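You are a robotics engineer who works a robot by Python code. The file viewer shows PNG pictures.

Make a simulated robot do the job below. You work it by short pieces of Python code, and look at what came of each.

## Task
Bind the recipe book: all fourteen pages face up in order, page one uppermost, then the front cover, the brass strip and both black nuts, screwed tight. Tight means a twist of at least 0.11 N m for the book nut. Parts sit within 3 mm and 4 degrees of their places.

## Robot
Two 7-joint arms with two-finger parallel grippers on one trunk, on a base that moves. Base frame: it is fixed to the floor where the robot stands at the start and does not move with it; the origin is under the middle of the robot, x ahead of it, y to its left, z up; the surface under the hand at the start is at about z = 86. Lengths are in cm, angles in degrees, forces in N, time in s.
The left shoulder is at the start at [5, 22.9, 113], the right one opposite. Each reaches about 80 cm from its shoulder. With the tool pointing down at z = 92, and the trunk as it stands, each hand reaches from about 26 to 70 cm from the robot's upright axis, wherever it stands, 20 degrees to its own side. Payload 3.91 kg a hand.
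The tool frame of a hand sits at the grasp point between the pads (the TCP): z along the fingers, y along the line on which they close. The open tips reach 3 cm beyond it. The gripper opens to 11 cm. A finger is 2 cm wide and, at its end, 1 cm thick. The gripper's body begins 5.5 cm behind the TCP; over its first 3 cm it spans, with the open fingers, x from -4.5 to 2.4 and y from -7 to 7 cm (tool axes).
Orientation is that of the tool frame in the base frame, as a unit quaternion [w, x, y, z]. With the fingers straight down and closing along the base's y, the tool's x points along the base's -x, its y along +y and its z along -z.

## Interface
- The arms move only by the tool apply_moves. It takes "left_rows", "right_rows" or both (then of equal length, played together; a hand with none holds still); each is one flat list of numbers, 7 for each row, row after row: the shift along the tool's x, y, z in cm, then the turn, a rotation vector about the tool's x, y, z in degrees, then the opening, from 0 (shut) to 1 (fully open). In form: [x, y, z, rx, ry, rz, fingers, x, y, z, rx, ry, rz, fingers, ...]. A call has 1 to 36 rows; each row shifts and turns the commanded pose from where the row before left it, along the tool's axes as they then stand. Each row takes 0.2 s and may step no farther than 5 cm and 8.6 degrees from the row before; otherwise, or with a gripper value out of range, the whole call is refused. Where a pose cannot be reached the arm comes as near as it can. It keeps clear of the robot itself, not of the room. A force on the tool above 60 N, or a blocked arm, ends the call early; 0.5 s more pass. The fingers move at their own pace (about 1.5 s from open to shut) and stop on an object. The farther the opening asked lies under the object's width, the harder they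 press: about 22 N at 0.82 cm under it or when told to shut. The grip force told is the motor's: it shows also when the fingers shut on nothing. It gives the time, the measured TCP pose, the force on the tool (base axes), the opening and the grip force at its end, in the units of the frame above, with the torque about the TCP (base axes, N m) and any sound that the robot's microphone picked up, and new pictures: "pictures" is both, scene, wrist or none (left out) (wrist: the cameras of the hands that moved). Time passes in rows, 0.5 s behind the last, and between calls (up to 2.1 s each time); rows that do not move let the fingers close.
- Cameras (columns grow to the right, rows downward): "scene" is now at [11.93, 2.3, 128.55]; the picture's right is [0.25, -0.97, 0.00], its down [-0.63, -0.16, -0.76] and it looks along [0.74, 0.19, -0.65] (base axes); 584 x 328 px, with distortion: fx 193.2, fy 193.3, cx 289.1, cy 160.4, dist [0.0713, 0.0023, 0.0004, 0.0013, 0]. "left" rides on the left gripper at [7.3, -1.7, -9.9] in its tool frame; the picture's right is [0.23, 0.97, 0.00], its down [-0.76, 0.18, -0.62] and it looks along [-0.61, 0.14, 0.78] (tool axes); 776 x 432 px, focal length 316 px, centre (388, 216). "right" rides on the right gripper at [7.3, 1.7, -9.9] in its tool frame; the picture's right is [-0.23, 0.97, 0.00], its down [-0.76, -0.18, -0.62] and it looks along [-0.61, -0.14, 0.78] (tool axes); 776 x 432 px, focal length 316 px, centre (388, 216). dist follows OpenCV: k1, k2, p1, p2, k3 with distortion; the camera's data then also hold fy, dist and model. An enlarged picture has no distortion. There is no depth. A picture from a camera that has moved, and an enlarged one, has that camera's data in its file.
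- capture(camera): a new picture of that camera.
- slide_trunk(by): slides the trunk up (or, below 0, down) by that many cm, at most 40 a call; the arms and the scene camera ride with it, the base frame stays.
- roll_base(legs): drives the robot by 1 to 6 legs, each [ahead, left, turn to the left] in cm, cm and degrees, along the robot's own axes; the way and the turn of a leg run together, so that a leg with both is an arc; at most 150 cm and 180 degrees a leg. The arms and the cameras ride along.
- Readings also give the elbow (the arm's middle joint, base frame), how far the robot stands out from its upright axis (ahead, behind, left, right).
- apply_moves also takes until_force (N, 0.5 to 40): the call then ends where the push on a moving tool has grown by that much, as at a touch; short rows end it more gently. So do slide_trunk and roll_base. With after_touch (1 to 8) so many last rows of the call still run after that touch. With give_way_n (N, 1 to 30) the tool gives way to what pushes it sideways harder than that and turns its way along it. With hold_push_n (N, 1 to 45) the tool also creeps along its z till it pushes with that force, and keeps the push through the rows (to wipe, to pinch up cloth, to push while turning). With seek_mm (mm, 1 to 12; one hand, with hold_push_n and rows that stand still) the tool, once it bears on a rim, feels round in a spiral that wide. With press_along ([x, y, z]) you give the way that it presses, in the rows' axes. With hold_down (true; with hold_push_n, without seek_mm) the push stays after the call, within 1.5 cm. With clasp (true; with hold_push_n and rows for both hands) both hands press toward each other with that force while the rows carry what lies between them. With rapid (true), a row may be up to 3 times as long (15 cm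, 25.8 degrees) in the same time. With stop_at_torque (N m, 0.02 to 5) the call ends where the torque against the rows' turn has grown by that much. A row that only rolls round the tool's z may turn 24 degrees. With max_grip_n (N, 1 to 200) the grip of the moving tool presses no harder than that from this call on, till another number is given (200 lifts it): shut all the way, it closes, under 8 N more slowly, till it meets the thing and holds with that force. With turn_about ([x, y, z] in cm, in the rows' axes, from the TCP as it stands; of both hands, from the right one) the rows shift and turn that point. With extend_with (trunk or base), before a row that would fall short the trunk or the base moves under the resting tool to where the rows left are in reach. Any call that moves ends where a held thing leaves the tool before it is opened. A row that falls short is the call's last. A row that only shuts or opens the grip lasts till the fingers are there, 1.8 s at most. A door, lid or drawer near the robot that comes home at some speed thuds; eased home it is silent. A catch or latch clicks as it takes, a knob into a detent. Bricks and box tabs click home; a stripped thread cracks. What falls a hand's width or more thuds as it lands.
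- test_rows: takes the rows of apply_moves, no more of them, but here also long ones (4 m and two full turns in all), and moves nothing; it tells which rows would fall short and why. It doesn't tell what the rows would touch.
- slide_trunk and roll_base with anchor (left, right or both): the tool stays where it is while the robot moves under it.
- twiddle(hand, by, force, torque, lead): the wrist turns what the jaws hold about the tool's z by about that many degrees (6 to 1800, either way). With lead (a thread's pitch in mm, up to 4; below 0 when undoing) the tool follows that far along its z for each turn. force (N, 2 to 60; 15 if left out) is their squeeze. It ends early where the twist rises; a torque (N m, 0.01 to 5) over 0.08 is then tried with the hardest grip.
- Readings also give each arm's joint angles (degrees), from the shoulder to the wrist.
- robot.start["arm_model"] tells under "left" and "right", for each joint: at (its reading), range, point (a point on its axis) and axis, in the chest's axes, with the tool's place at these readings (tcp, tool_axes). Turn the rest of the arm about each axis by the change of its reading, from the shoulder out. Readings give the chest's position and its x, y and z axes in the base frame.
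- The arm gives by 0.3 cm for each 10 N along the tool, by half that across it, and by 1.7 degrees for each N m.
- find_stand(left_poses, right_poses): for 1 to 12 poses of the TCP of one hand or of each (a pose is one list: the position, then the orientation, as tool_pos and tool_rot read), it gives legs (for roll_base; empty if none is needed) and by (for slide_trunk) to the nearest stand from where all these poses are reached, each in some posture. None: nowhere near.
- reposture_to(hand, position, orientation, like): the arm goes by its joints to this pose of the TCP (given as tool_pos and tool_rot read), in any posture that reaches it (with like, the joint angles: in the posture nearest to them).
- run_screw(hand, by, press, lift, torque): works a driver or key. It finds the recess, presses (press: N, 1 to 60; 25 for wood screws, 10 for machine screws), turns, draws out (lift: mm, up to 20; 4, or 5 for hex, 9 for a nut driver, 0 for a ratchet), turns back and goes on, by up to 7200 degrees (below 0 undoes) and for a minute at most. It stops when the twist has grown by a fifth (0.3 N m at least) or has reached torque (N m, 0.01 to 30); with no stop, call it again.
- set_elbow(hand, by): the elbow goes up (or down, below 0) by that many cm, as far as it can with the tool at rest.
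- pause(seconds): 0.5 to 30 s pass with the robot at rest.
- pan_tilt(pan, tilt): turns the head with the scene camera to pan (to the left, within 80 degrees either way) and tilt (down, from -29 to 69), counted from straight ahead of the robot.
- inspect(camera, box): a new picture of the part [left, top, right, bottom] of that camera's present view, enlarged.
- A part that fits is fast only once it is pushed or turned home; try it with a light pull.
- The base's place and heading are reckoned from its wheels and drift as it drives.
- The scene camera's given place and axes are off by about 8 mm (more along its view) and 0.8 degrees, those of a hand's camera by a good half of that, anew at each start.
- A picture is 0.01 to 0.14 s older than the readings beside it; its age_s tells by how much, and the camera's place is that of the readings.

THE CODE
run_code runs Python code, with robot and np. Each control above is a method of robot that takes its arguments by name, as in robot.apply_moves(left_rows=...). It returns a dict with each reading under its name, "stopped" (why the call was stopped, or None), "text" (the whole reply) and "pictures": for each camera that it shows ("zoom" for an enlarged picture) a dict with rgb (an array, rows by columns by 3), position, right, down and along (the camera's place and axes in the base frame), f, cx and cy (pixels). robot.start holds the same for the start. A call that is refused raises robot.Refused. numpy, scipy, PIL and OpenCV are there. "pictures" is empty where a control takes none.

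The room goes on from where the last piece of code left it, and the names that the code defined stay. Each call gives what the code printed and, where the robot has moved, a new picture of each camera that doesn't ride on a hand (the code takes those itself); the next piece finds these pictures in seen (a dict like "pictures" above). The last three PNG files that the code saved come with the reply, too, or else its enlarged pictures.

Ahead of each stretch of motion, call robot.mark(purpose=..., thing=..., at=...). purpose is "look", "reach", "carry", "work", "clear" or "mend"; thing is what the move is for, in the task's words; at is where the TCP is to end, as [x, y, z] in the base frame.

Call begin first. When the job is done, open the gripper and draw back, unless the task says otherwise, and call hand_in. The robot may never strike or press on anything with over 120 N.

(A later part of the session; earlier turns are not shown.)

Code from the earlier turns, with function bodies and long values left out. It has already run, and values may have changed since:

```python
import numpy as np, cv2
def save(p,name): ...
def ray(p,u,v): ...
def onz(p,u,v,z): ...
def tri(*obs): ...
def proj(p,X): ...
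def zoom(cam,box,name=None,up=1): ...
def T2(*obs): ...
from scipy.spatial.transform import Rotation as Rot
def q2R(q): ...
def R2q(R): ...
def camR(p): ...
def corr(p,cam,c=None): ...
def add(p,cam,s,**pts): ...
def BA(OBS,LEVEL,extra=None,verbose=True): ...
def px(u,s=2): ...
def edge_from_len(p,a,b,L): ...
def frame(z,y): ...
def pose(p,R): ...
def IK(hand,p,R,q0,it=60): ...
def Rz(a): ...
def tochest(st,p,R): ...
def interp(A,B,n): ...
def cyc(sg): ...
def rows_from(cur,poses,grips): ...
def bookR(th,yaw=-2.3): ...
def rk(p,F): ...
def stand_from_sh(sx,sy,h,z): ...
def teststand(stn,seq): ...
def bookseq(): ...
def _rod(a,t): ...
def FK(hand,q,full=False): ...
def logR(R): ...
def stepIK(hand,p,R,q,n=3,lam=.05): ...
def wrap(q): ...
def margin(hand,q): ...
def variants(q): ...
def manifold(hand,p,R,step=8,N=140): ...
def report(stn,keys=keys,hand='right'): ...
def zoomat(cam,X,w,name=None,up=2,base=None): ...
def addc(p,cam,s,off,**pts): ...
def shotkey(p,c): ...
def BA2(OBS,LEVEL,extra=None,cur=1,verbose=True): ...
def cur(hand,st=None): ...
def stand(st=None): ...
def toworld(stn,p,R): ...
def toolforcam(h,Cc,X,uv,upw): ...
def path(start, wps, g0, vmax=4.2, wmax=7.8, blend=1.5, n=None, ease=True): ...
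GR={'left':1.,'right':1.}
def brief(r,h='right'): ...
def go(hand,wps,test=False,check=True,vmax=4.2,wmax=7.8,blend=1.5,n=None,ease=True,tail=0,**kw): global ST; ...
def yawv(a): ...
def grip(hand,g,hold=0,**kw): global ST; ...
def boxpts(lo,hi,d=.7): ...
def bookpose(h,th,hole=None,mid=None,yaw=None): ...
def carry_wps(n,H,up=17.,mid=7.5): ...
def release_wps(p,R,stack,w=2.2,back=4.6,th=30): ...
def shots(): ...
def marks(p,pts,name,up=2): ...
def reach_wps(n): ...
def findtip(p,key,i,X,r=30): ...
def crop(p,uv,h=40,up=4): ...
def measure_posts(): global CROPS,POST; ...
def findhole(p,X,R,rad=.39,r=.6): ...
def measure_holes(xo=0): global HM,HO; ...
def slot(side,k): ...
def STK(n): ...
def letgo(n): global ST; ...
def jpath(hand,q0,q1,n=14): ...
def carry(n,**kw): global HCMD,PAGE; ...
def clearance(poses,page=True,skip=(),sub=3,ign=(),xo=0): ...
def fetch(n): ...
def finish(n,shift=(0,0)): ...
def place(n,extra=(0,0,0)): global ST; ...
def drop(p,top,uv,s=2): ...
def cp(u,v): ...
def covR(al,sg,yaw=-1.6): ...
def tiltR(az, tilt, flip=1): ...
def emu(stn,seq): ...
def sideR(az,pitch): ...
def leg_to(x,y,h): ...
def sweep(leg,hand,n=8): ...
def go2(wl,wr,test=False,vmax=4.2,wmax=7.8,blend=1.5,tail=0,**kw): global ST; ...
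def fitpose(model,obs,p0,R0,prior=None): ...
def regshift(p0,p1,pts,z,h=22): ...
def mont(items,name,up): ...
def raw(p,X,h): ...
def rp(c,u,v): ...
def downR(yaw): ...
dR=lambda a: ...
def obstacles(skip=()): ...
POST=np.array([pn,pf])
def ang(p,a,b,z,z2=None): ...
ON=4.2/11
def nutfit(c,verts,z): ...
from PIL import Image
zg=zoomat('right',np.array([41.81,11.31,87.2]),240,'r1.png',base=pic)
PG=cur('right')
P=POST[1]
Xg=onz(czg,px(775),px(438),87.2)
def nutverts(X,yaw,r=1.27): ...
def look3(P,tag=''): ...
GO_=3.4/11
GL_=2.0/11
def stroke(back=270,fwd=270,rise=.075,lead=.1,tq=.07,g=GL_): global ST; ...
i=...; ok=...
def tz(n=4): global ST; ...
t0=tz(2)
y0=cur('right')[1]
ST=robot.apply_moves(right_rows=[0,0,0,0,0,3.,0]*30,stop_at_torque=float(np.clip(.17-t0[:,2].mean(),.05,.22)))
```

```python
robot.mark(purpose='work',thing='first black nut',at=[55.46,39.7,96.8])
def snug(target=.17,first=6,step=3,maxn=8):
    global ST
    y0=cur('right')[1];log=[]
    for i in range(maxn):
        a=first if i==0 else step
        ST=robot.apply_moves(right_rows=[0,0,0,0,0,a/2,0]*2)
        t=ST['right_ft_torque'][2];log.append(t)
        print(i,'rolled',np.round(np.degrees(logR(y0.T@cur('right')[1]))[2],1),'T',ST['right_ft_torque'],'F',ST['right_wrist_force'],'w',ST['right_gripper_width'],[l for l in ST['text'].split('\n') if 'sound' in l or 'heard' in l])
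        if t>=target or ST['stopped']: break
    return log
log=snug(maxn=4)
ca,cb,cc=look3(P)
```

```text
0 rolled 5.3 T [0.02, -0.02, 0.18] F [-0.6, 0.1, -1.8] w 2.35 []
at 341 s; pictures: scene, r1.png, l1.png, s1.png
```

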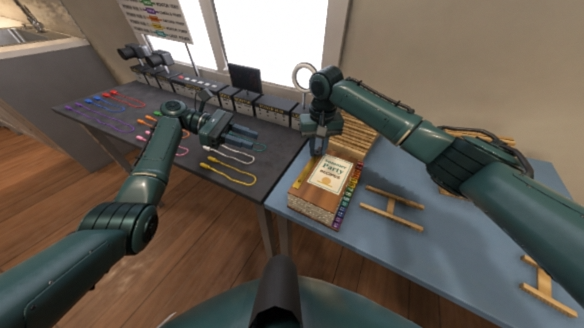

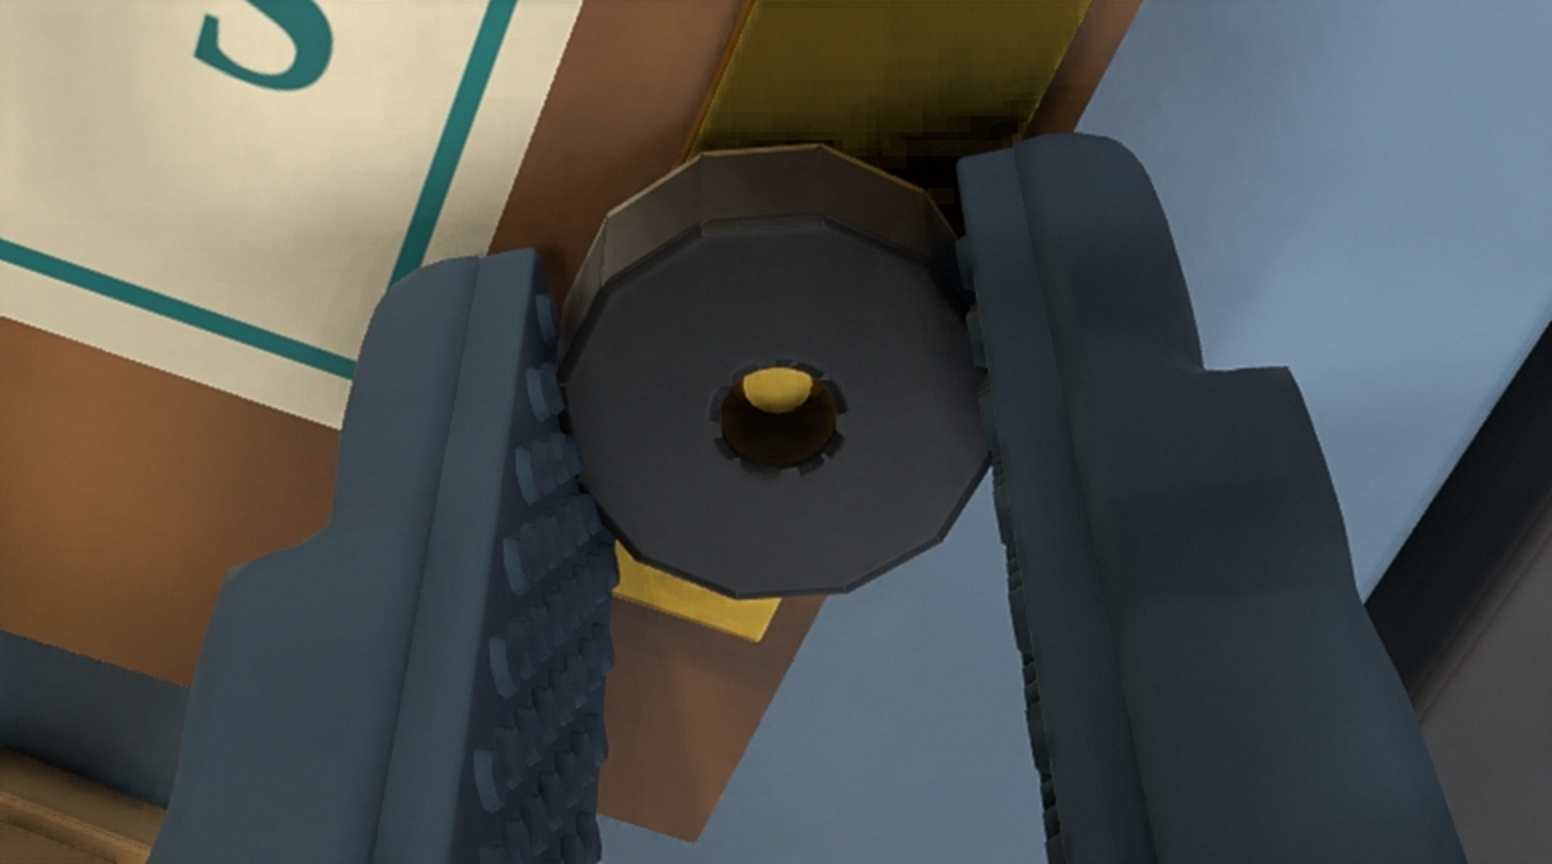

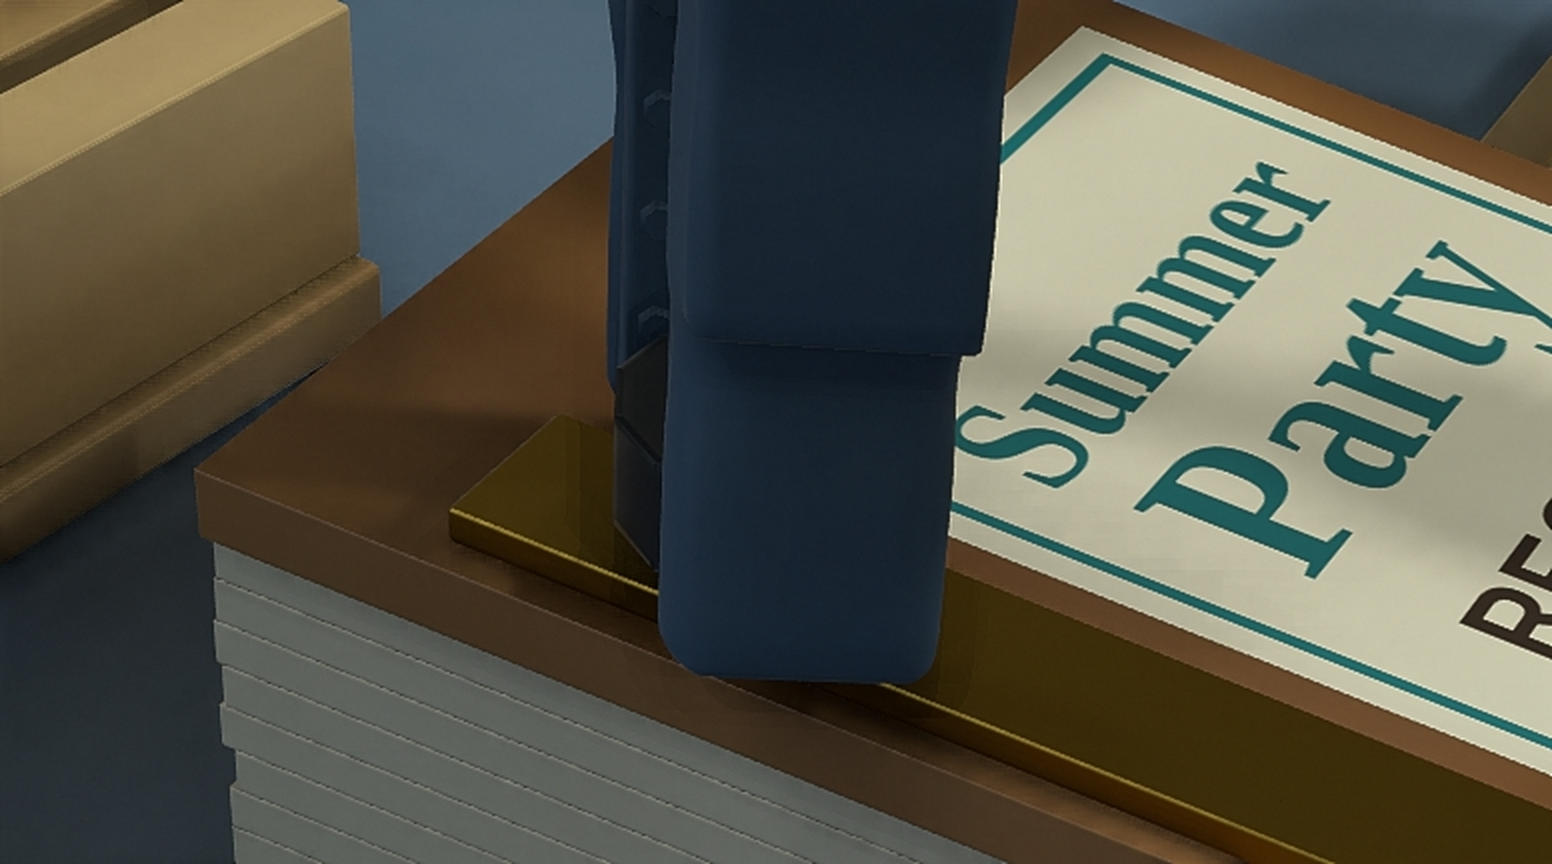

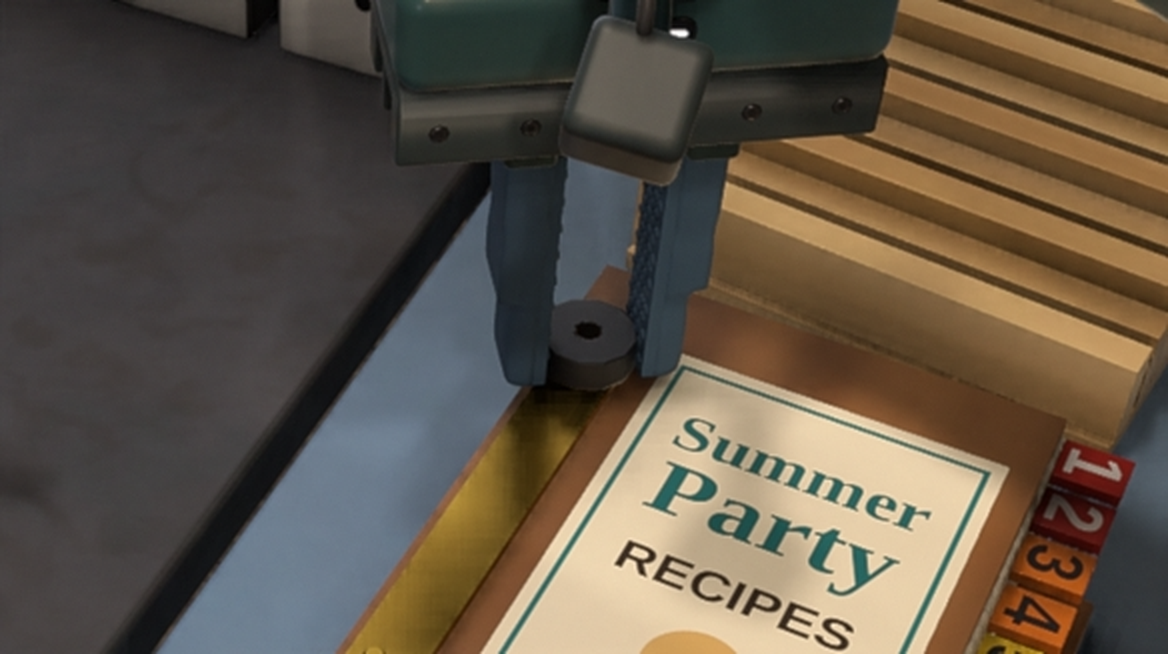

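```python
t=tz(3); print(t,t.mean(0))
ps_=robot.capture(camera='scene')['pictures']['scene']
print(ST['right_tool_pos'],ST['right_joint angles'])
```

```text
[[ 0.05 -0.02  0.21]
 [ 0.   -0.01  0.17]
 [ 0.02  0.03  0.15]] [0.02 0.   0.18]
[55.46, 39.7, 96.81] [70.0, 16.3, -62.3, 69.9, 63.4, -102.3, 42.3]
at 343 s; pictures: scene
```

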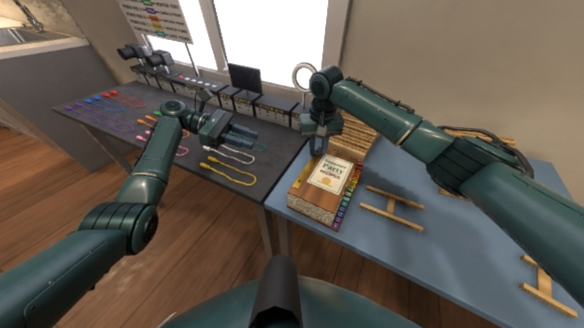

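```python
p,R=cur('right'); yaw0=np.degrees(np.arctan2(R[1,0],R[0,0])); print(yaw0)
N2=np.array([53.76,-20.5,87.2])
GR['right']=ON
wps=[(p+[0,-.3,4.5],R,ON),(np.array([53.9,-13,100.]),dR(-52),ON),(np.array([N2[0],N2[1],94.]),dR(-45),ON)]
ps=go('right',wps,test=True)
print(clearance([cur('right')]+ps,page=False))
Pn=POST[0]
print(robot.find_stand(right_poses=[list(map(float,list(np.array([N2[0],N2[1],89.3]))+list(np.roll(Rot.from_matrix(dR(-45)).as_quat(),1))))])['text'])
GR['right']=0.
```

```text
-147.7303731544054
17 every row is in reach
{('hand', 'posts'): (0.3, 0.3), ('hand', 'stack'): (1.2, 0.3)}
legs: []
by: 0.0
at 343 s; pictures: scene
```

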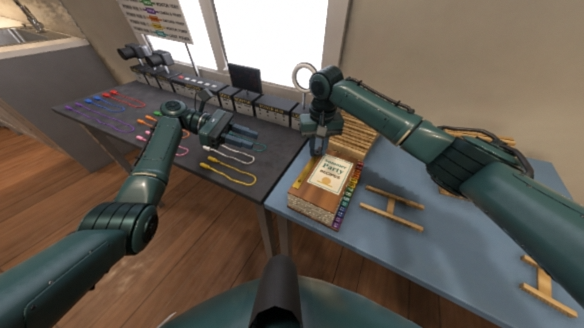

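```python
robot.mark(purpose='clear',thing='first black nut',at=[55.46,39.4,101.3])
grip('right',ON)
robot.mark(purpose='reach',thing='second black nut',at=[53.76,-20.5,89.45])
p,R=cur('right')
wps=[(p+[0,-.3,4.5],R,ON),(np.array([53.9,-13,100.]),dR(-52),ON),(np.array([N2[0],N2[1],94.]),dR(-45),ON)]
go('right',wps,tail=1)
print(ST['right_elbow'])
pr=robot.capture(camera='right')['pictures']['right']; Image.fromarray(pr['rgb']).save('r0.png')
n1=zoomat('right',N2,160,'r1.png',base=pr)
print(proj(corr(n1,'right'),N2)*2)
pl=robot.capture(camera='left')['pictures']['left']; b=zoomat('left',(POST[0]+POST[1])/2,330,'l1.png',base=pl)
```

```text
right t 343.9 pos [55.46, 39.6, 96.89] F [0.4, -0.8, -0.4] T [0.01, -0.01, 0.0] w 4.26 ff 0.0 q [  70.   16.  -62.   70.   63. -102.   43.] cz 119.55 stopped None
   > right joints allow a turn about the tool's z of: [140.0, -210.0]
right t 347.8 pos [53.8, -20.3, 93.91] F [0.4, 0.0, -0.3] T [0.05, 0.01, -0.03] w 4.26 ff 0.2 q [  55.  108.  -79.   94.   99.  -67. -121.] cz 119.54 stopped None
   > right joints allow a turn about the tool's z of: [290.0, -50.0]
[26.39, -25.29, 124.21]
[772.77 431.96]
at 348 s; pictures: scene, r0.png, r1.png, l1.png
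```

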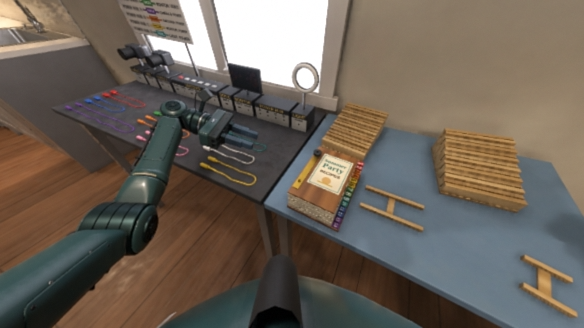

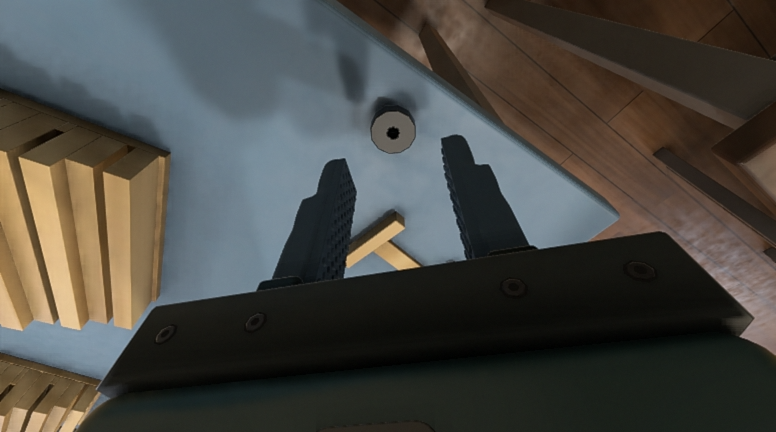

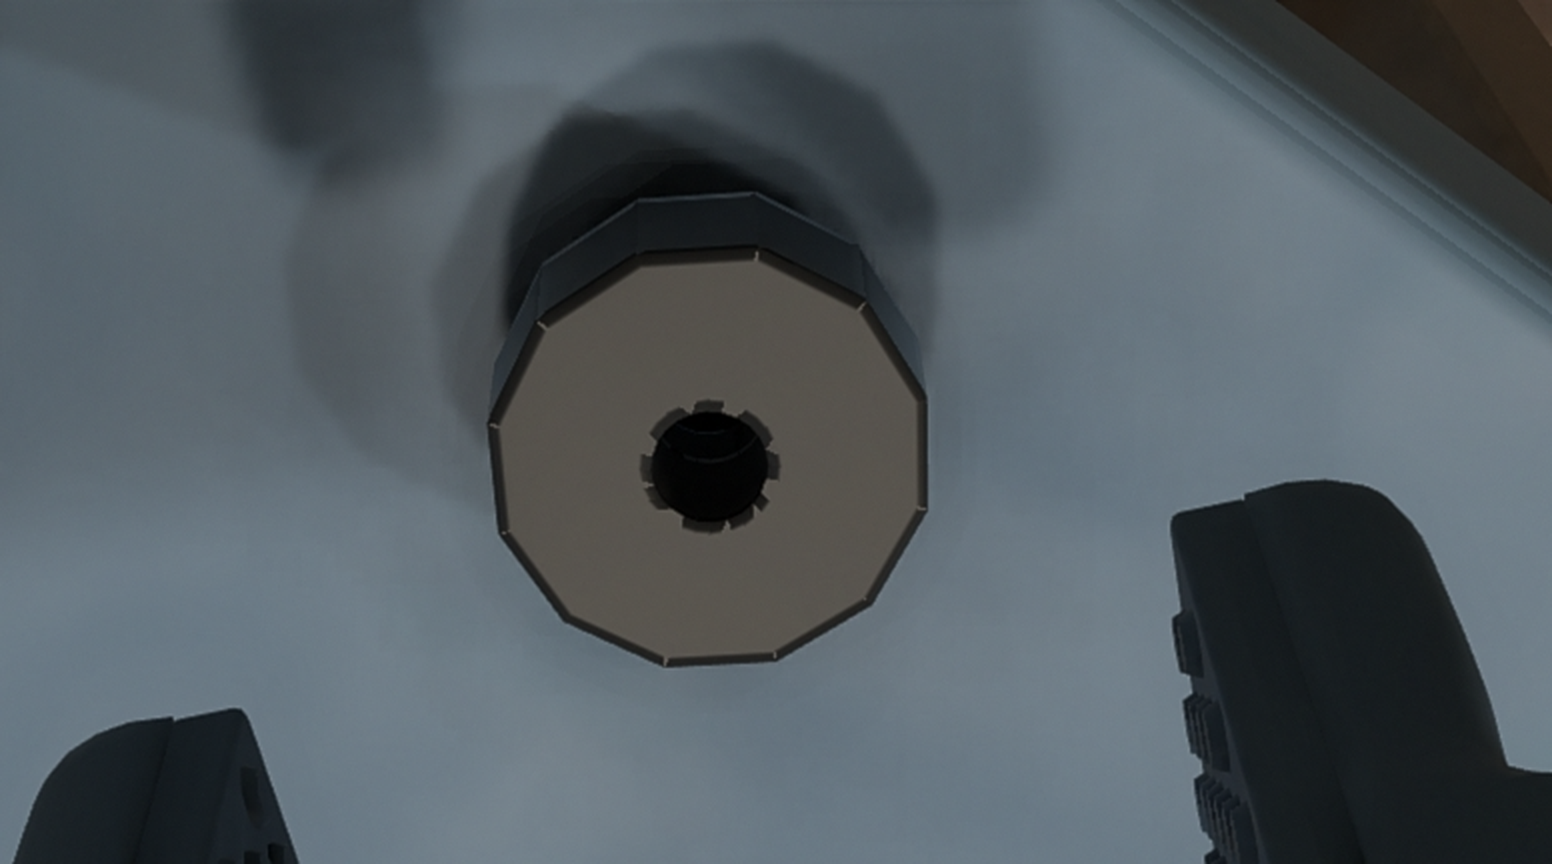

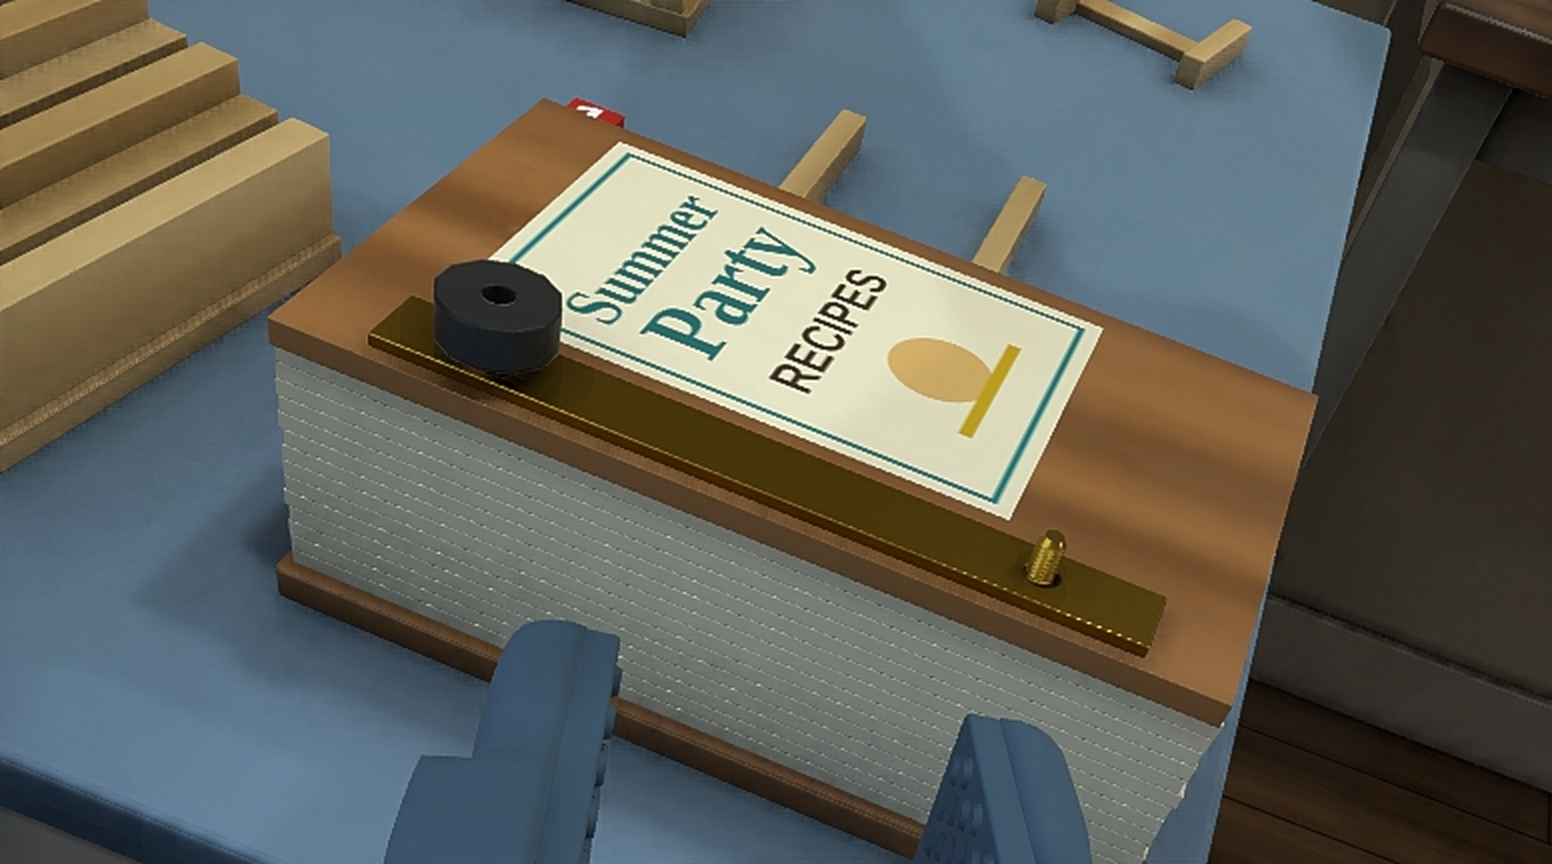

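```python
c=corr(n1,'right')
vs=[(757,250),(866,304),(928,400),(928,510),(872,603),(776,659),(665,667),(565,622),(499,533),(488,425),(538,322),(637,256)]
for z in (87.0,87.2,87.4): print(z,nutfit(c,vs,z))
# same fit on the first nut when gripped, for scale
czg=corr(zg,'right')
vg=[(785,274),(686,292),(615,354),(680,571),(768,592),(857,575),(926,524),(881,294)]
V=np.array([onz(czg,px(u),px(v),87.2) for u,v in vg]); print(np.linalg.norm(V-Xg,axis=1))
p,R=cur('right'); print(p,R.T@(pr['position']-p), PG[1].T@(zg['position']-PG[0]), PG[1].T@(Xg-PG[0]))
print(np.degrees(logR(dR(-45).T@R)))
```

```text
87.0 (array([ 53.91, -20.06,  87.  ]), np.float64(1.301082382962087), np.float64(-9.473121188618288))
87.2 (array([ 53.95, -20.13,  87.2 ]), np.float64(1.2856945970333815), np.float64(-9.47312118861833))
87.4 (array([ 54. , -20.2,  87.4]), np.float64(1.2703068111046758), np.float64(-9.473121188618338))
[1.22 1.24 1.24 1.28 1.28 1.28 1.27 1.27]
[ 53.8  -20.3   93.91] [  7.26   1.62 -10.04] [ 7.32  1.79 -9.91] [0.01 0.02 2.08]
[-0.04 -0.11  0.03]
at 348 s; pictures: none, as the robot has not moved
```

```python
RN2=dR(-24.47); N2=np.array([53.90,-20.34,87.2])
robot.mark(purpose='reach',thing='second black nut',at=[53.9,-20.34,89.4])
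go('right',[(np.array([N2[0],N2[1],91.2]),RN2,ON),(np.array([N2[0],N2[1],89.42]),RN2,ON)],tail=1,blend=.6)
pic=robot.capture(camera='right')['pictures']['right']
BOXG=[280,95,520,229]
p,R=cur('right')
z2=zoomat('right',p+R[:,2]*2.15,240,'r1.png',base=pic)
print(R.T@(pic['position']-p))
# where the tool axis lies in this picture, by the first nut's grip
def axis_px(z,d):
    cz=corr(z,'right'); Rg=camR(czg); v=Rg.T@(Xg+np.array([0,0,2.08-d])-czg['position'])
    return proj(cz,cz['position']+camR(cz)@v)*2
print(axis_px(z2,2.08),axis_px(z2,2.22))
```

```text
right t 349.3 pos [53.89, -20.56, 89.62] F [0.1, -0.5, 0.3] T [0.0, -0.02, -0.01] w 4.26 ff 0.0 q [  53.  104.  -84.   91.   99.  -61. -142.] cz 119.54 stopped None
   > right joints allow a turn about the tool's z of: [310.0, -30.0]
[ 7.33  1.61 -9.81]
[755.1 431.1] [754.78 420.48]
at 349 s; pictures: scene, r1.png
```

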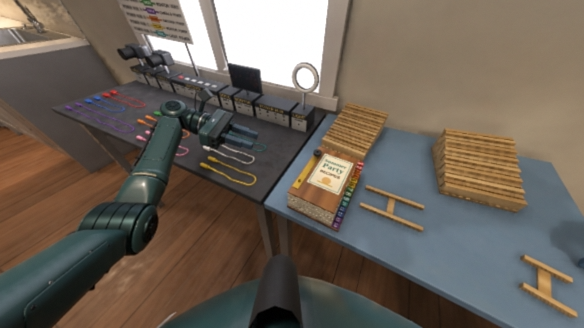

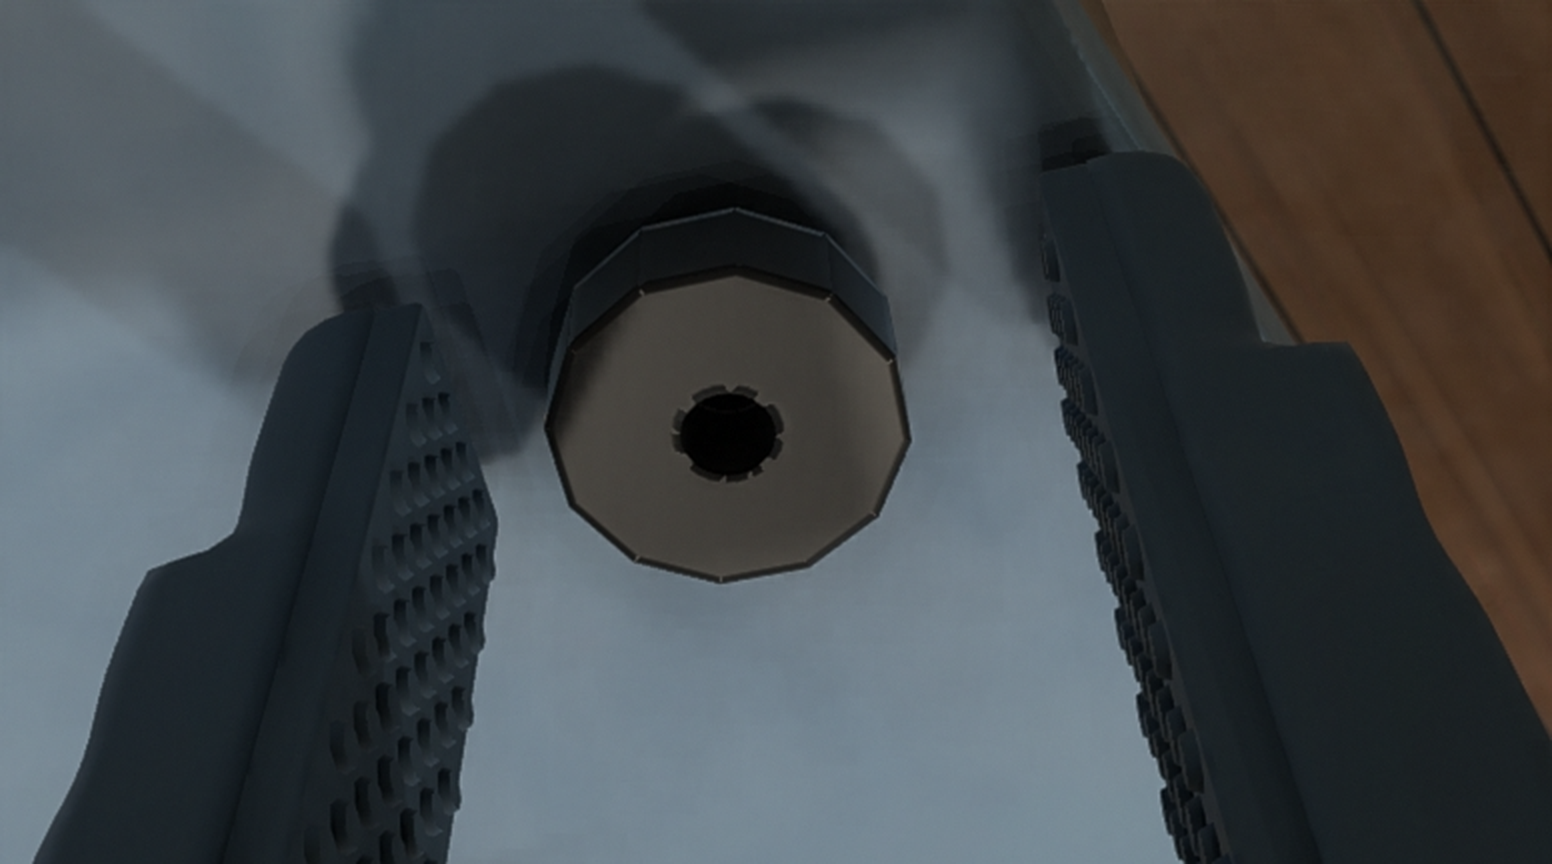

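```python
def in_tool(z,vs,r=1.272):
    # nut top centre in the tool frame, with the first grip as the reference for the camera's mount
    cz=corr(z,'right'); Rt=camR(cz)@camR(czg).T@PG[1]; pt=cz['position']-Rt@(PG[1].T@(czg['position']-PG[0]))
    z0=pt[2]-2.1; m,rad,ph=nutfit(cz,vs,z0); m=cz['position']+(m-cz['position'])*r/rad
    return Rt.T@(m-pt),rad,(ph+15-np.degrees(np.arctan2(Rt[1,0],Rt[0,0]))+15)%30-15
vs=[(736,268),(832,294),(895,359),(912,440),(880,517),(810,568),(721,584),(635,561),(569,505),(545,428),(570,347),(640,288)]
print(in_tool(z2,vs))
print(in_tool(n1,[(757,250),(866,304),(928,400),(928,510),(872,603),(776,659),(665,667),(565,622),(499,533),(488,425),(538,322),(637,256)]))
```

```text
(array([-0.11, -0.19,  2.31]), np.float64(1.250251905111982), np.float64(-0.05685078214116146))
(array([ 0.14, -0.11,  6.66]), np.float64(0.9211721279664441), np.float64(-9.421966072250342))
at 349 s; pictures: none, as the robot has not moved
```

```python
robot.mark(purpose='reach',thing='second black nut',at=[53.87,-20.34,89.55])
ST=robot.apply_moves(right_rows=[-.11,-.19,.06,0,0,0,3.4/11, 0,0,0,0,0,0,0]); GR['right']=0.; brief(ST,'right')
pic=robot.capture(camera='right')['pictures']['right']
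p,R=cur('right')
z3=zoomat('right',p+R[:,2]*2.15,240,'r1.png',base=pic)
print(axis_px(z3,2.08),axis_px(z3,2.25))
pl=robot.capture(camera='left')['pictures']['left']; b0=zoomat('left',POST[0]+[0,0,.3],130,'l1.png',base=pl)
ps_=robot.capture(camera='scene')['pictures']['scene']; c0=zoomat('scene',POST[0]+[0,0,.5],97,'s1.png',base=ps_)
print(proj(corr(b0,'left'),POST[0])*2,proj(corr(c0,'scene'),POST[0])*2)
```

```text
right t 350.0 pos [53.99, -20.35, 89.51] F [-0.4, -0.8, -0.5] T [0.03, 0.02, 0.01] w 2.4 ff 22.1 q [  53.  104.  -84.   91.   99.  -61. -141.] cz 119.54 stopped None
   > right joints allow a turn about the tool's z of: [310.0, -30.0]
[774.5 450.5] [774.11 437.62]
[765.11 466.61] [587.01 342.8 ]
at 350 s; pictures: scene, r1.png, l1.png, s1.png
```

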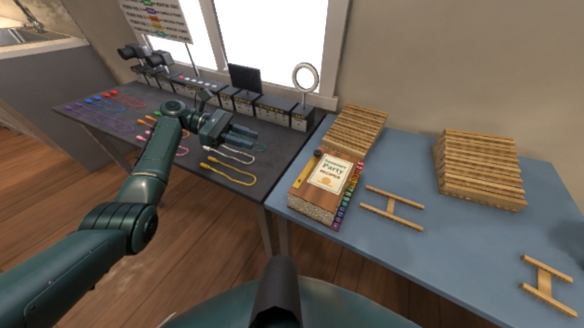

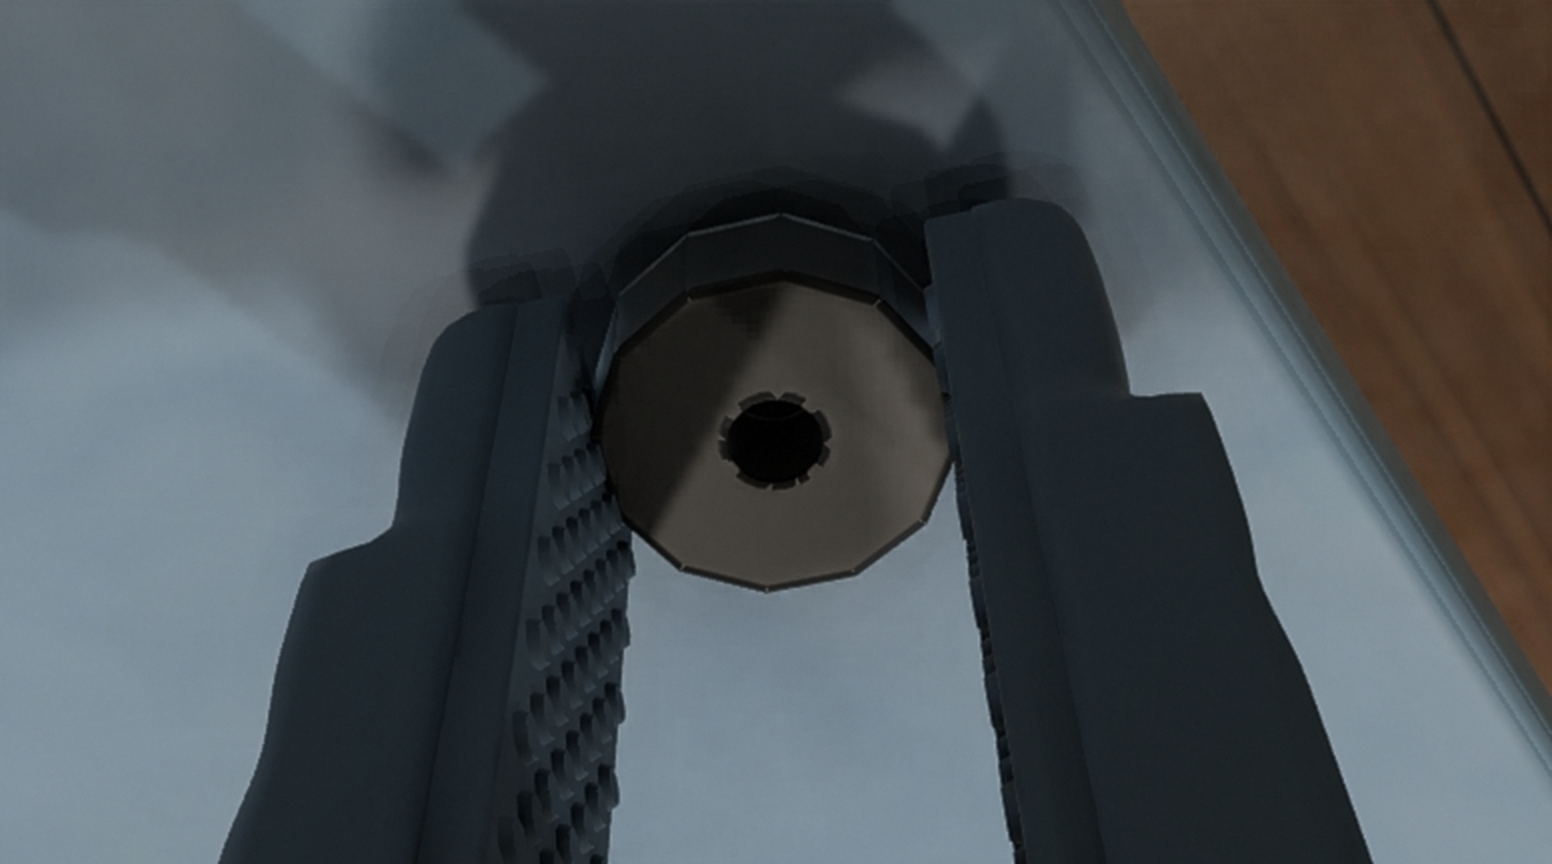

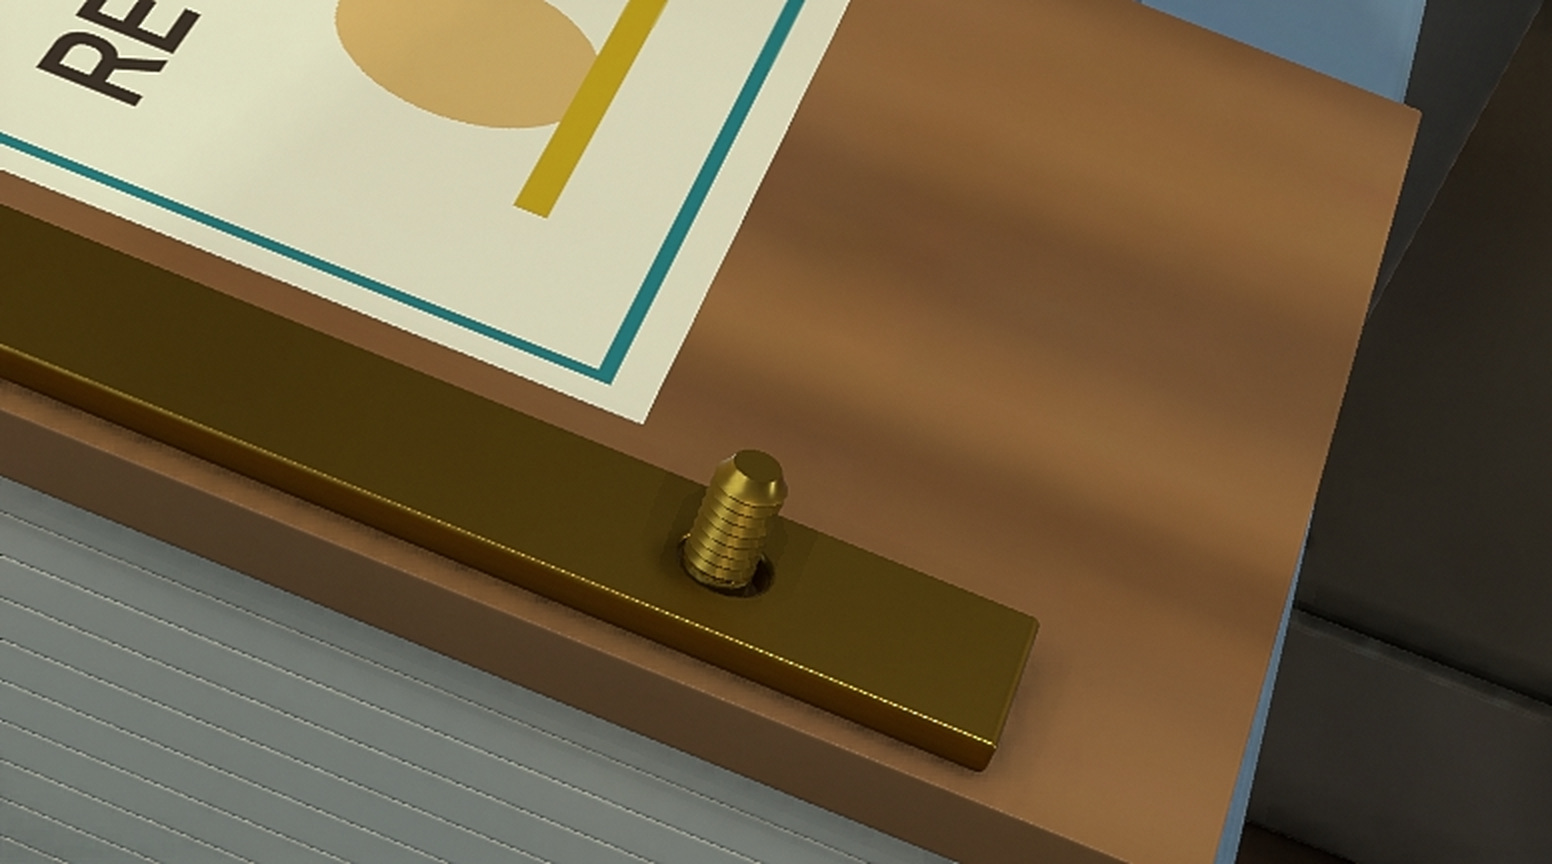

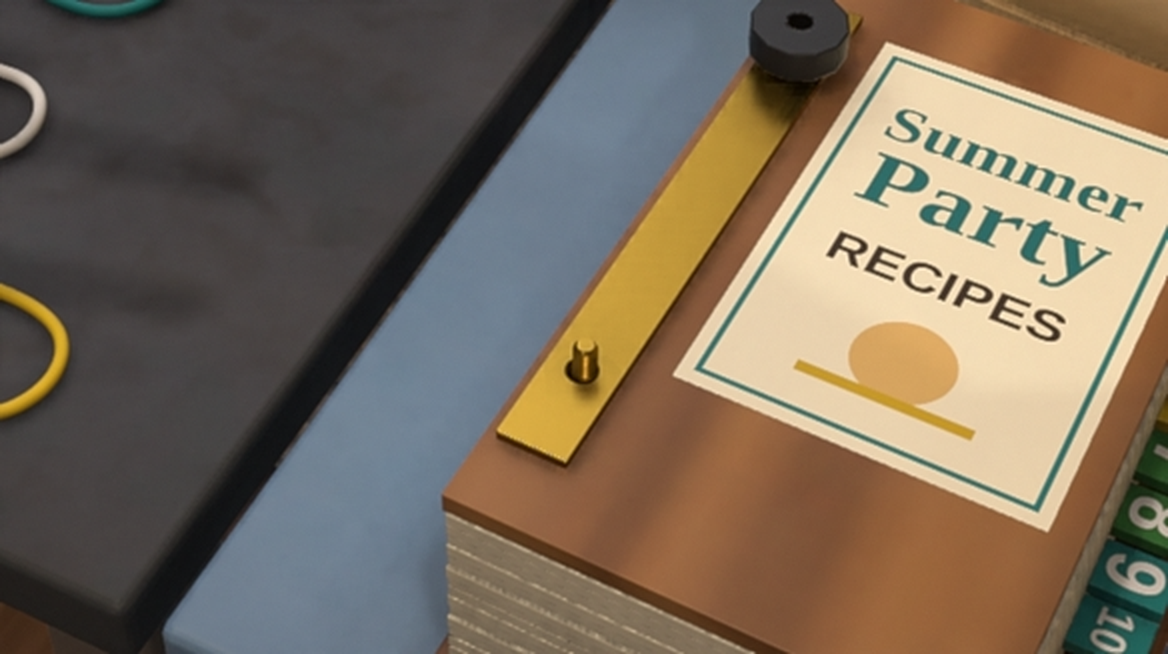

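```python
cb0=corr(b0,'left'); cc0=corr(c0,'scene')
P0,res=T2((cb0,757,467,2),(cc0,586,345,2)); print(P0,res)
P0=np.array([P0[0],P0[1],P0[2]])
RP=dR(42)
robot.mark(purpose='carry',thing='second black nut',at=[float(P0[0]),float(P0[1]),97.3])
p,R=cur('right')
wps=[(p+[-.3,1.,7.],dR(-20),0.),(np.array([44.8,31.,100.3]),dR(36),0.),(np.array([P0[0]-.08,P0[1]+.05,98.25]),RP,0.)]
ps=go('right',wps,test=True); print(clearance([cur('right')]+ps,page=False))
go('right',wps,tail=2); print(ST['right_elbow'])
ca,cb,cc=look3(P0)
print('post',proj(ca,P0)*2,proj(cb,P0)*2,proj(cc,P0)*2)
```

```text
[43.55 40.14 94.07] [0.04, 0.04]
18 every row is in reach
{('hand', 'table'): (1.1, 0.3), ('hand', 'stack'): (2.1, 18.0), ('hand', 'posts'): (1.1, 18.0)}
right t 354.1 pos [43.07, 40.19, 98.12] F [0.0, 0.0, 0.0] T [0.0, 0.03, -0.02] w 2.4 ff 21.7 q [  76.   19.  -77.   94.   77.  -99. -121.] cz 119.36 stopped None
   > right joints allow a turn about the tool's z of: [300.0, -50.0]
[46.61, 10.51, 112.84]
post [771.12 384.9 ] [759.05 466.44] [586.12 343.75]
at 354 s; pictures: scene, r1.png, l1.png, s1.png
```

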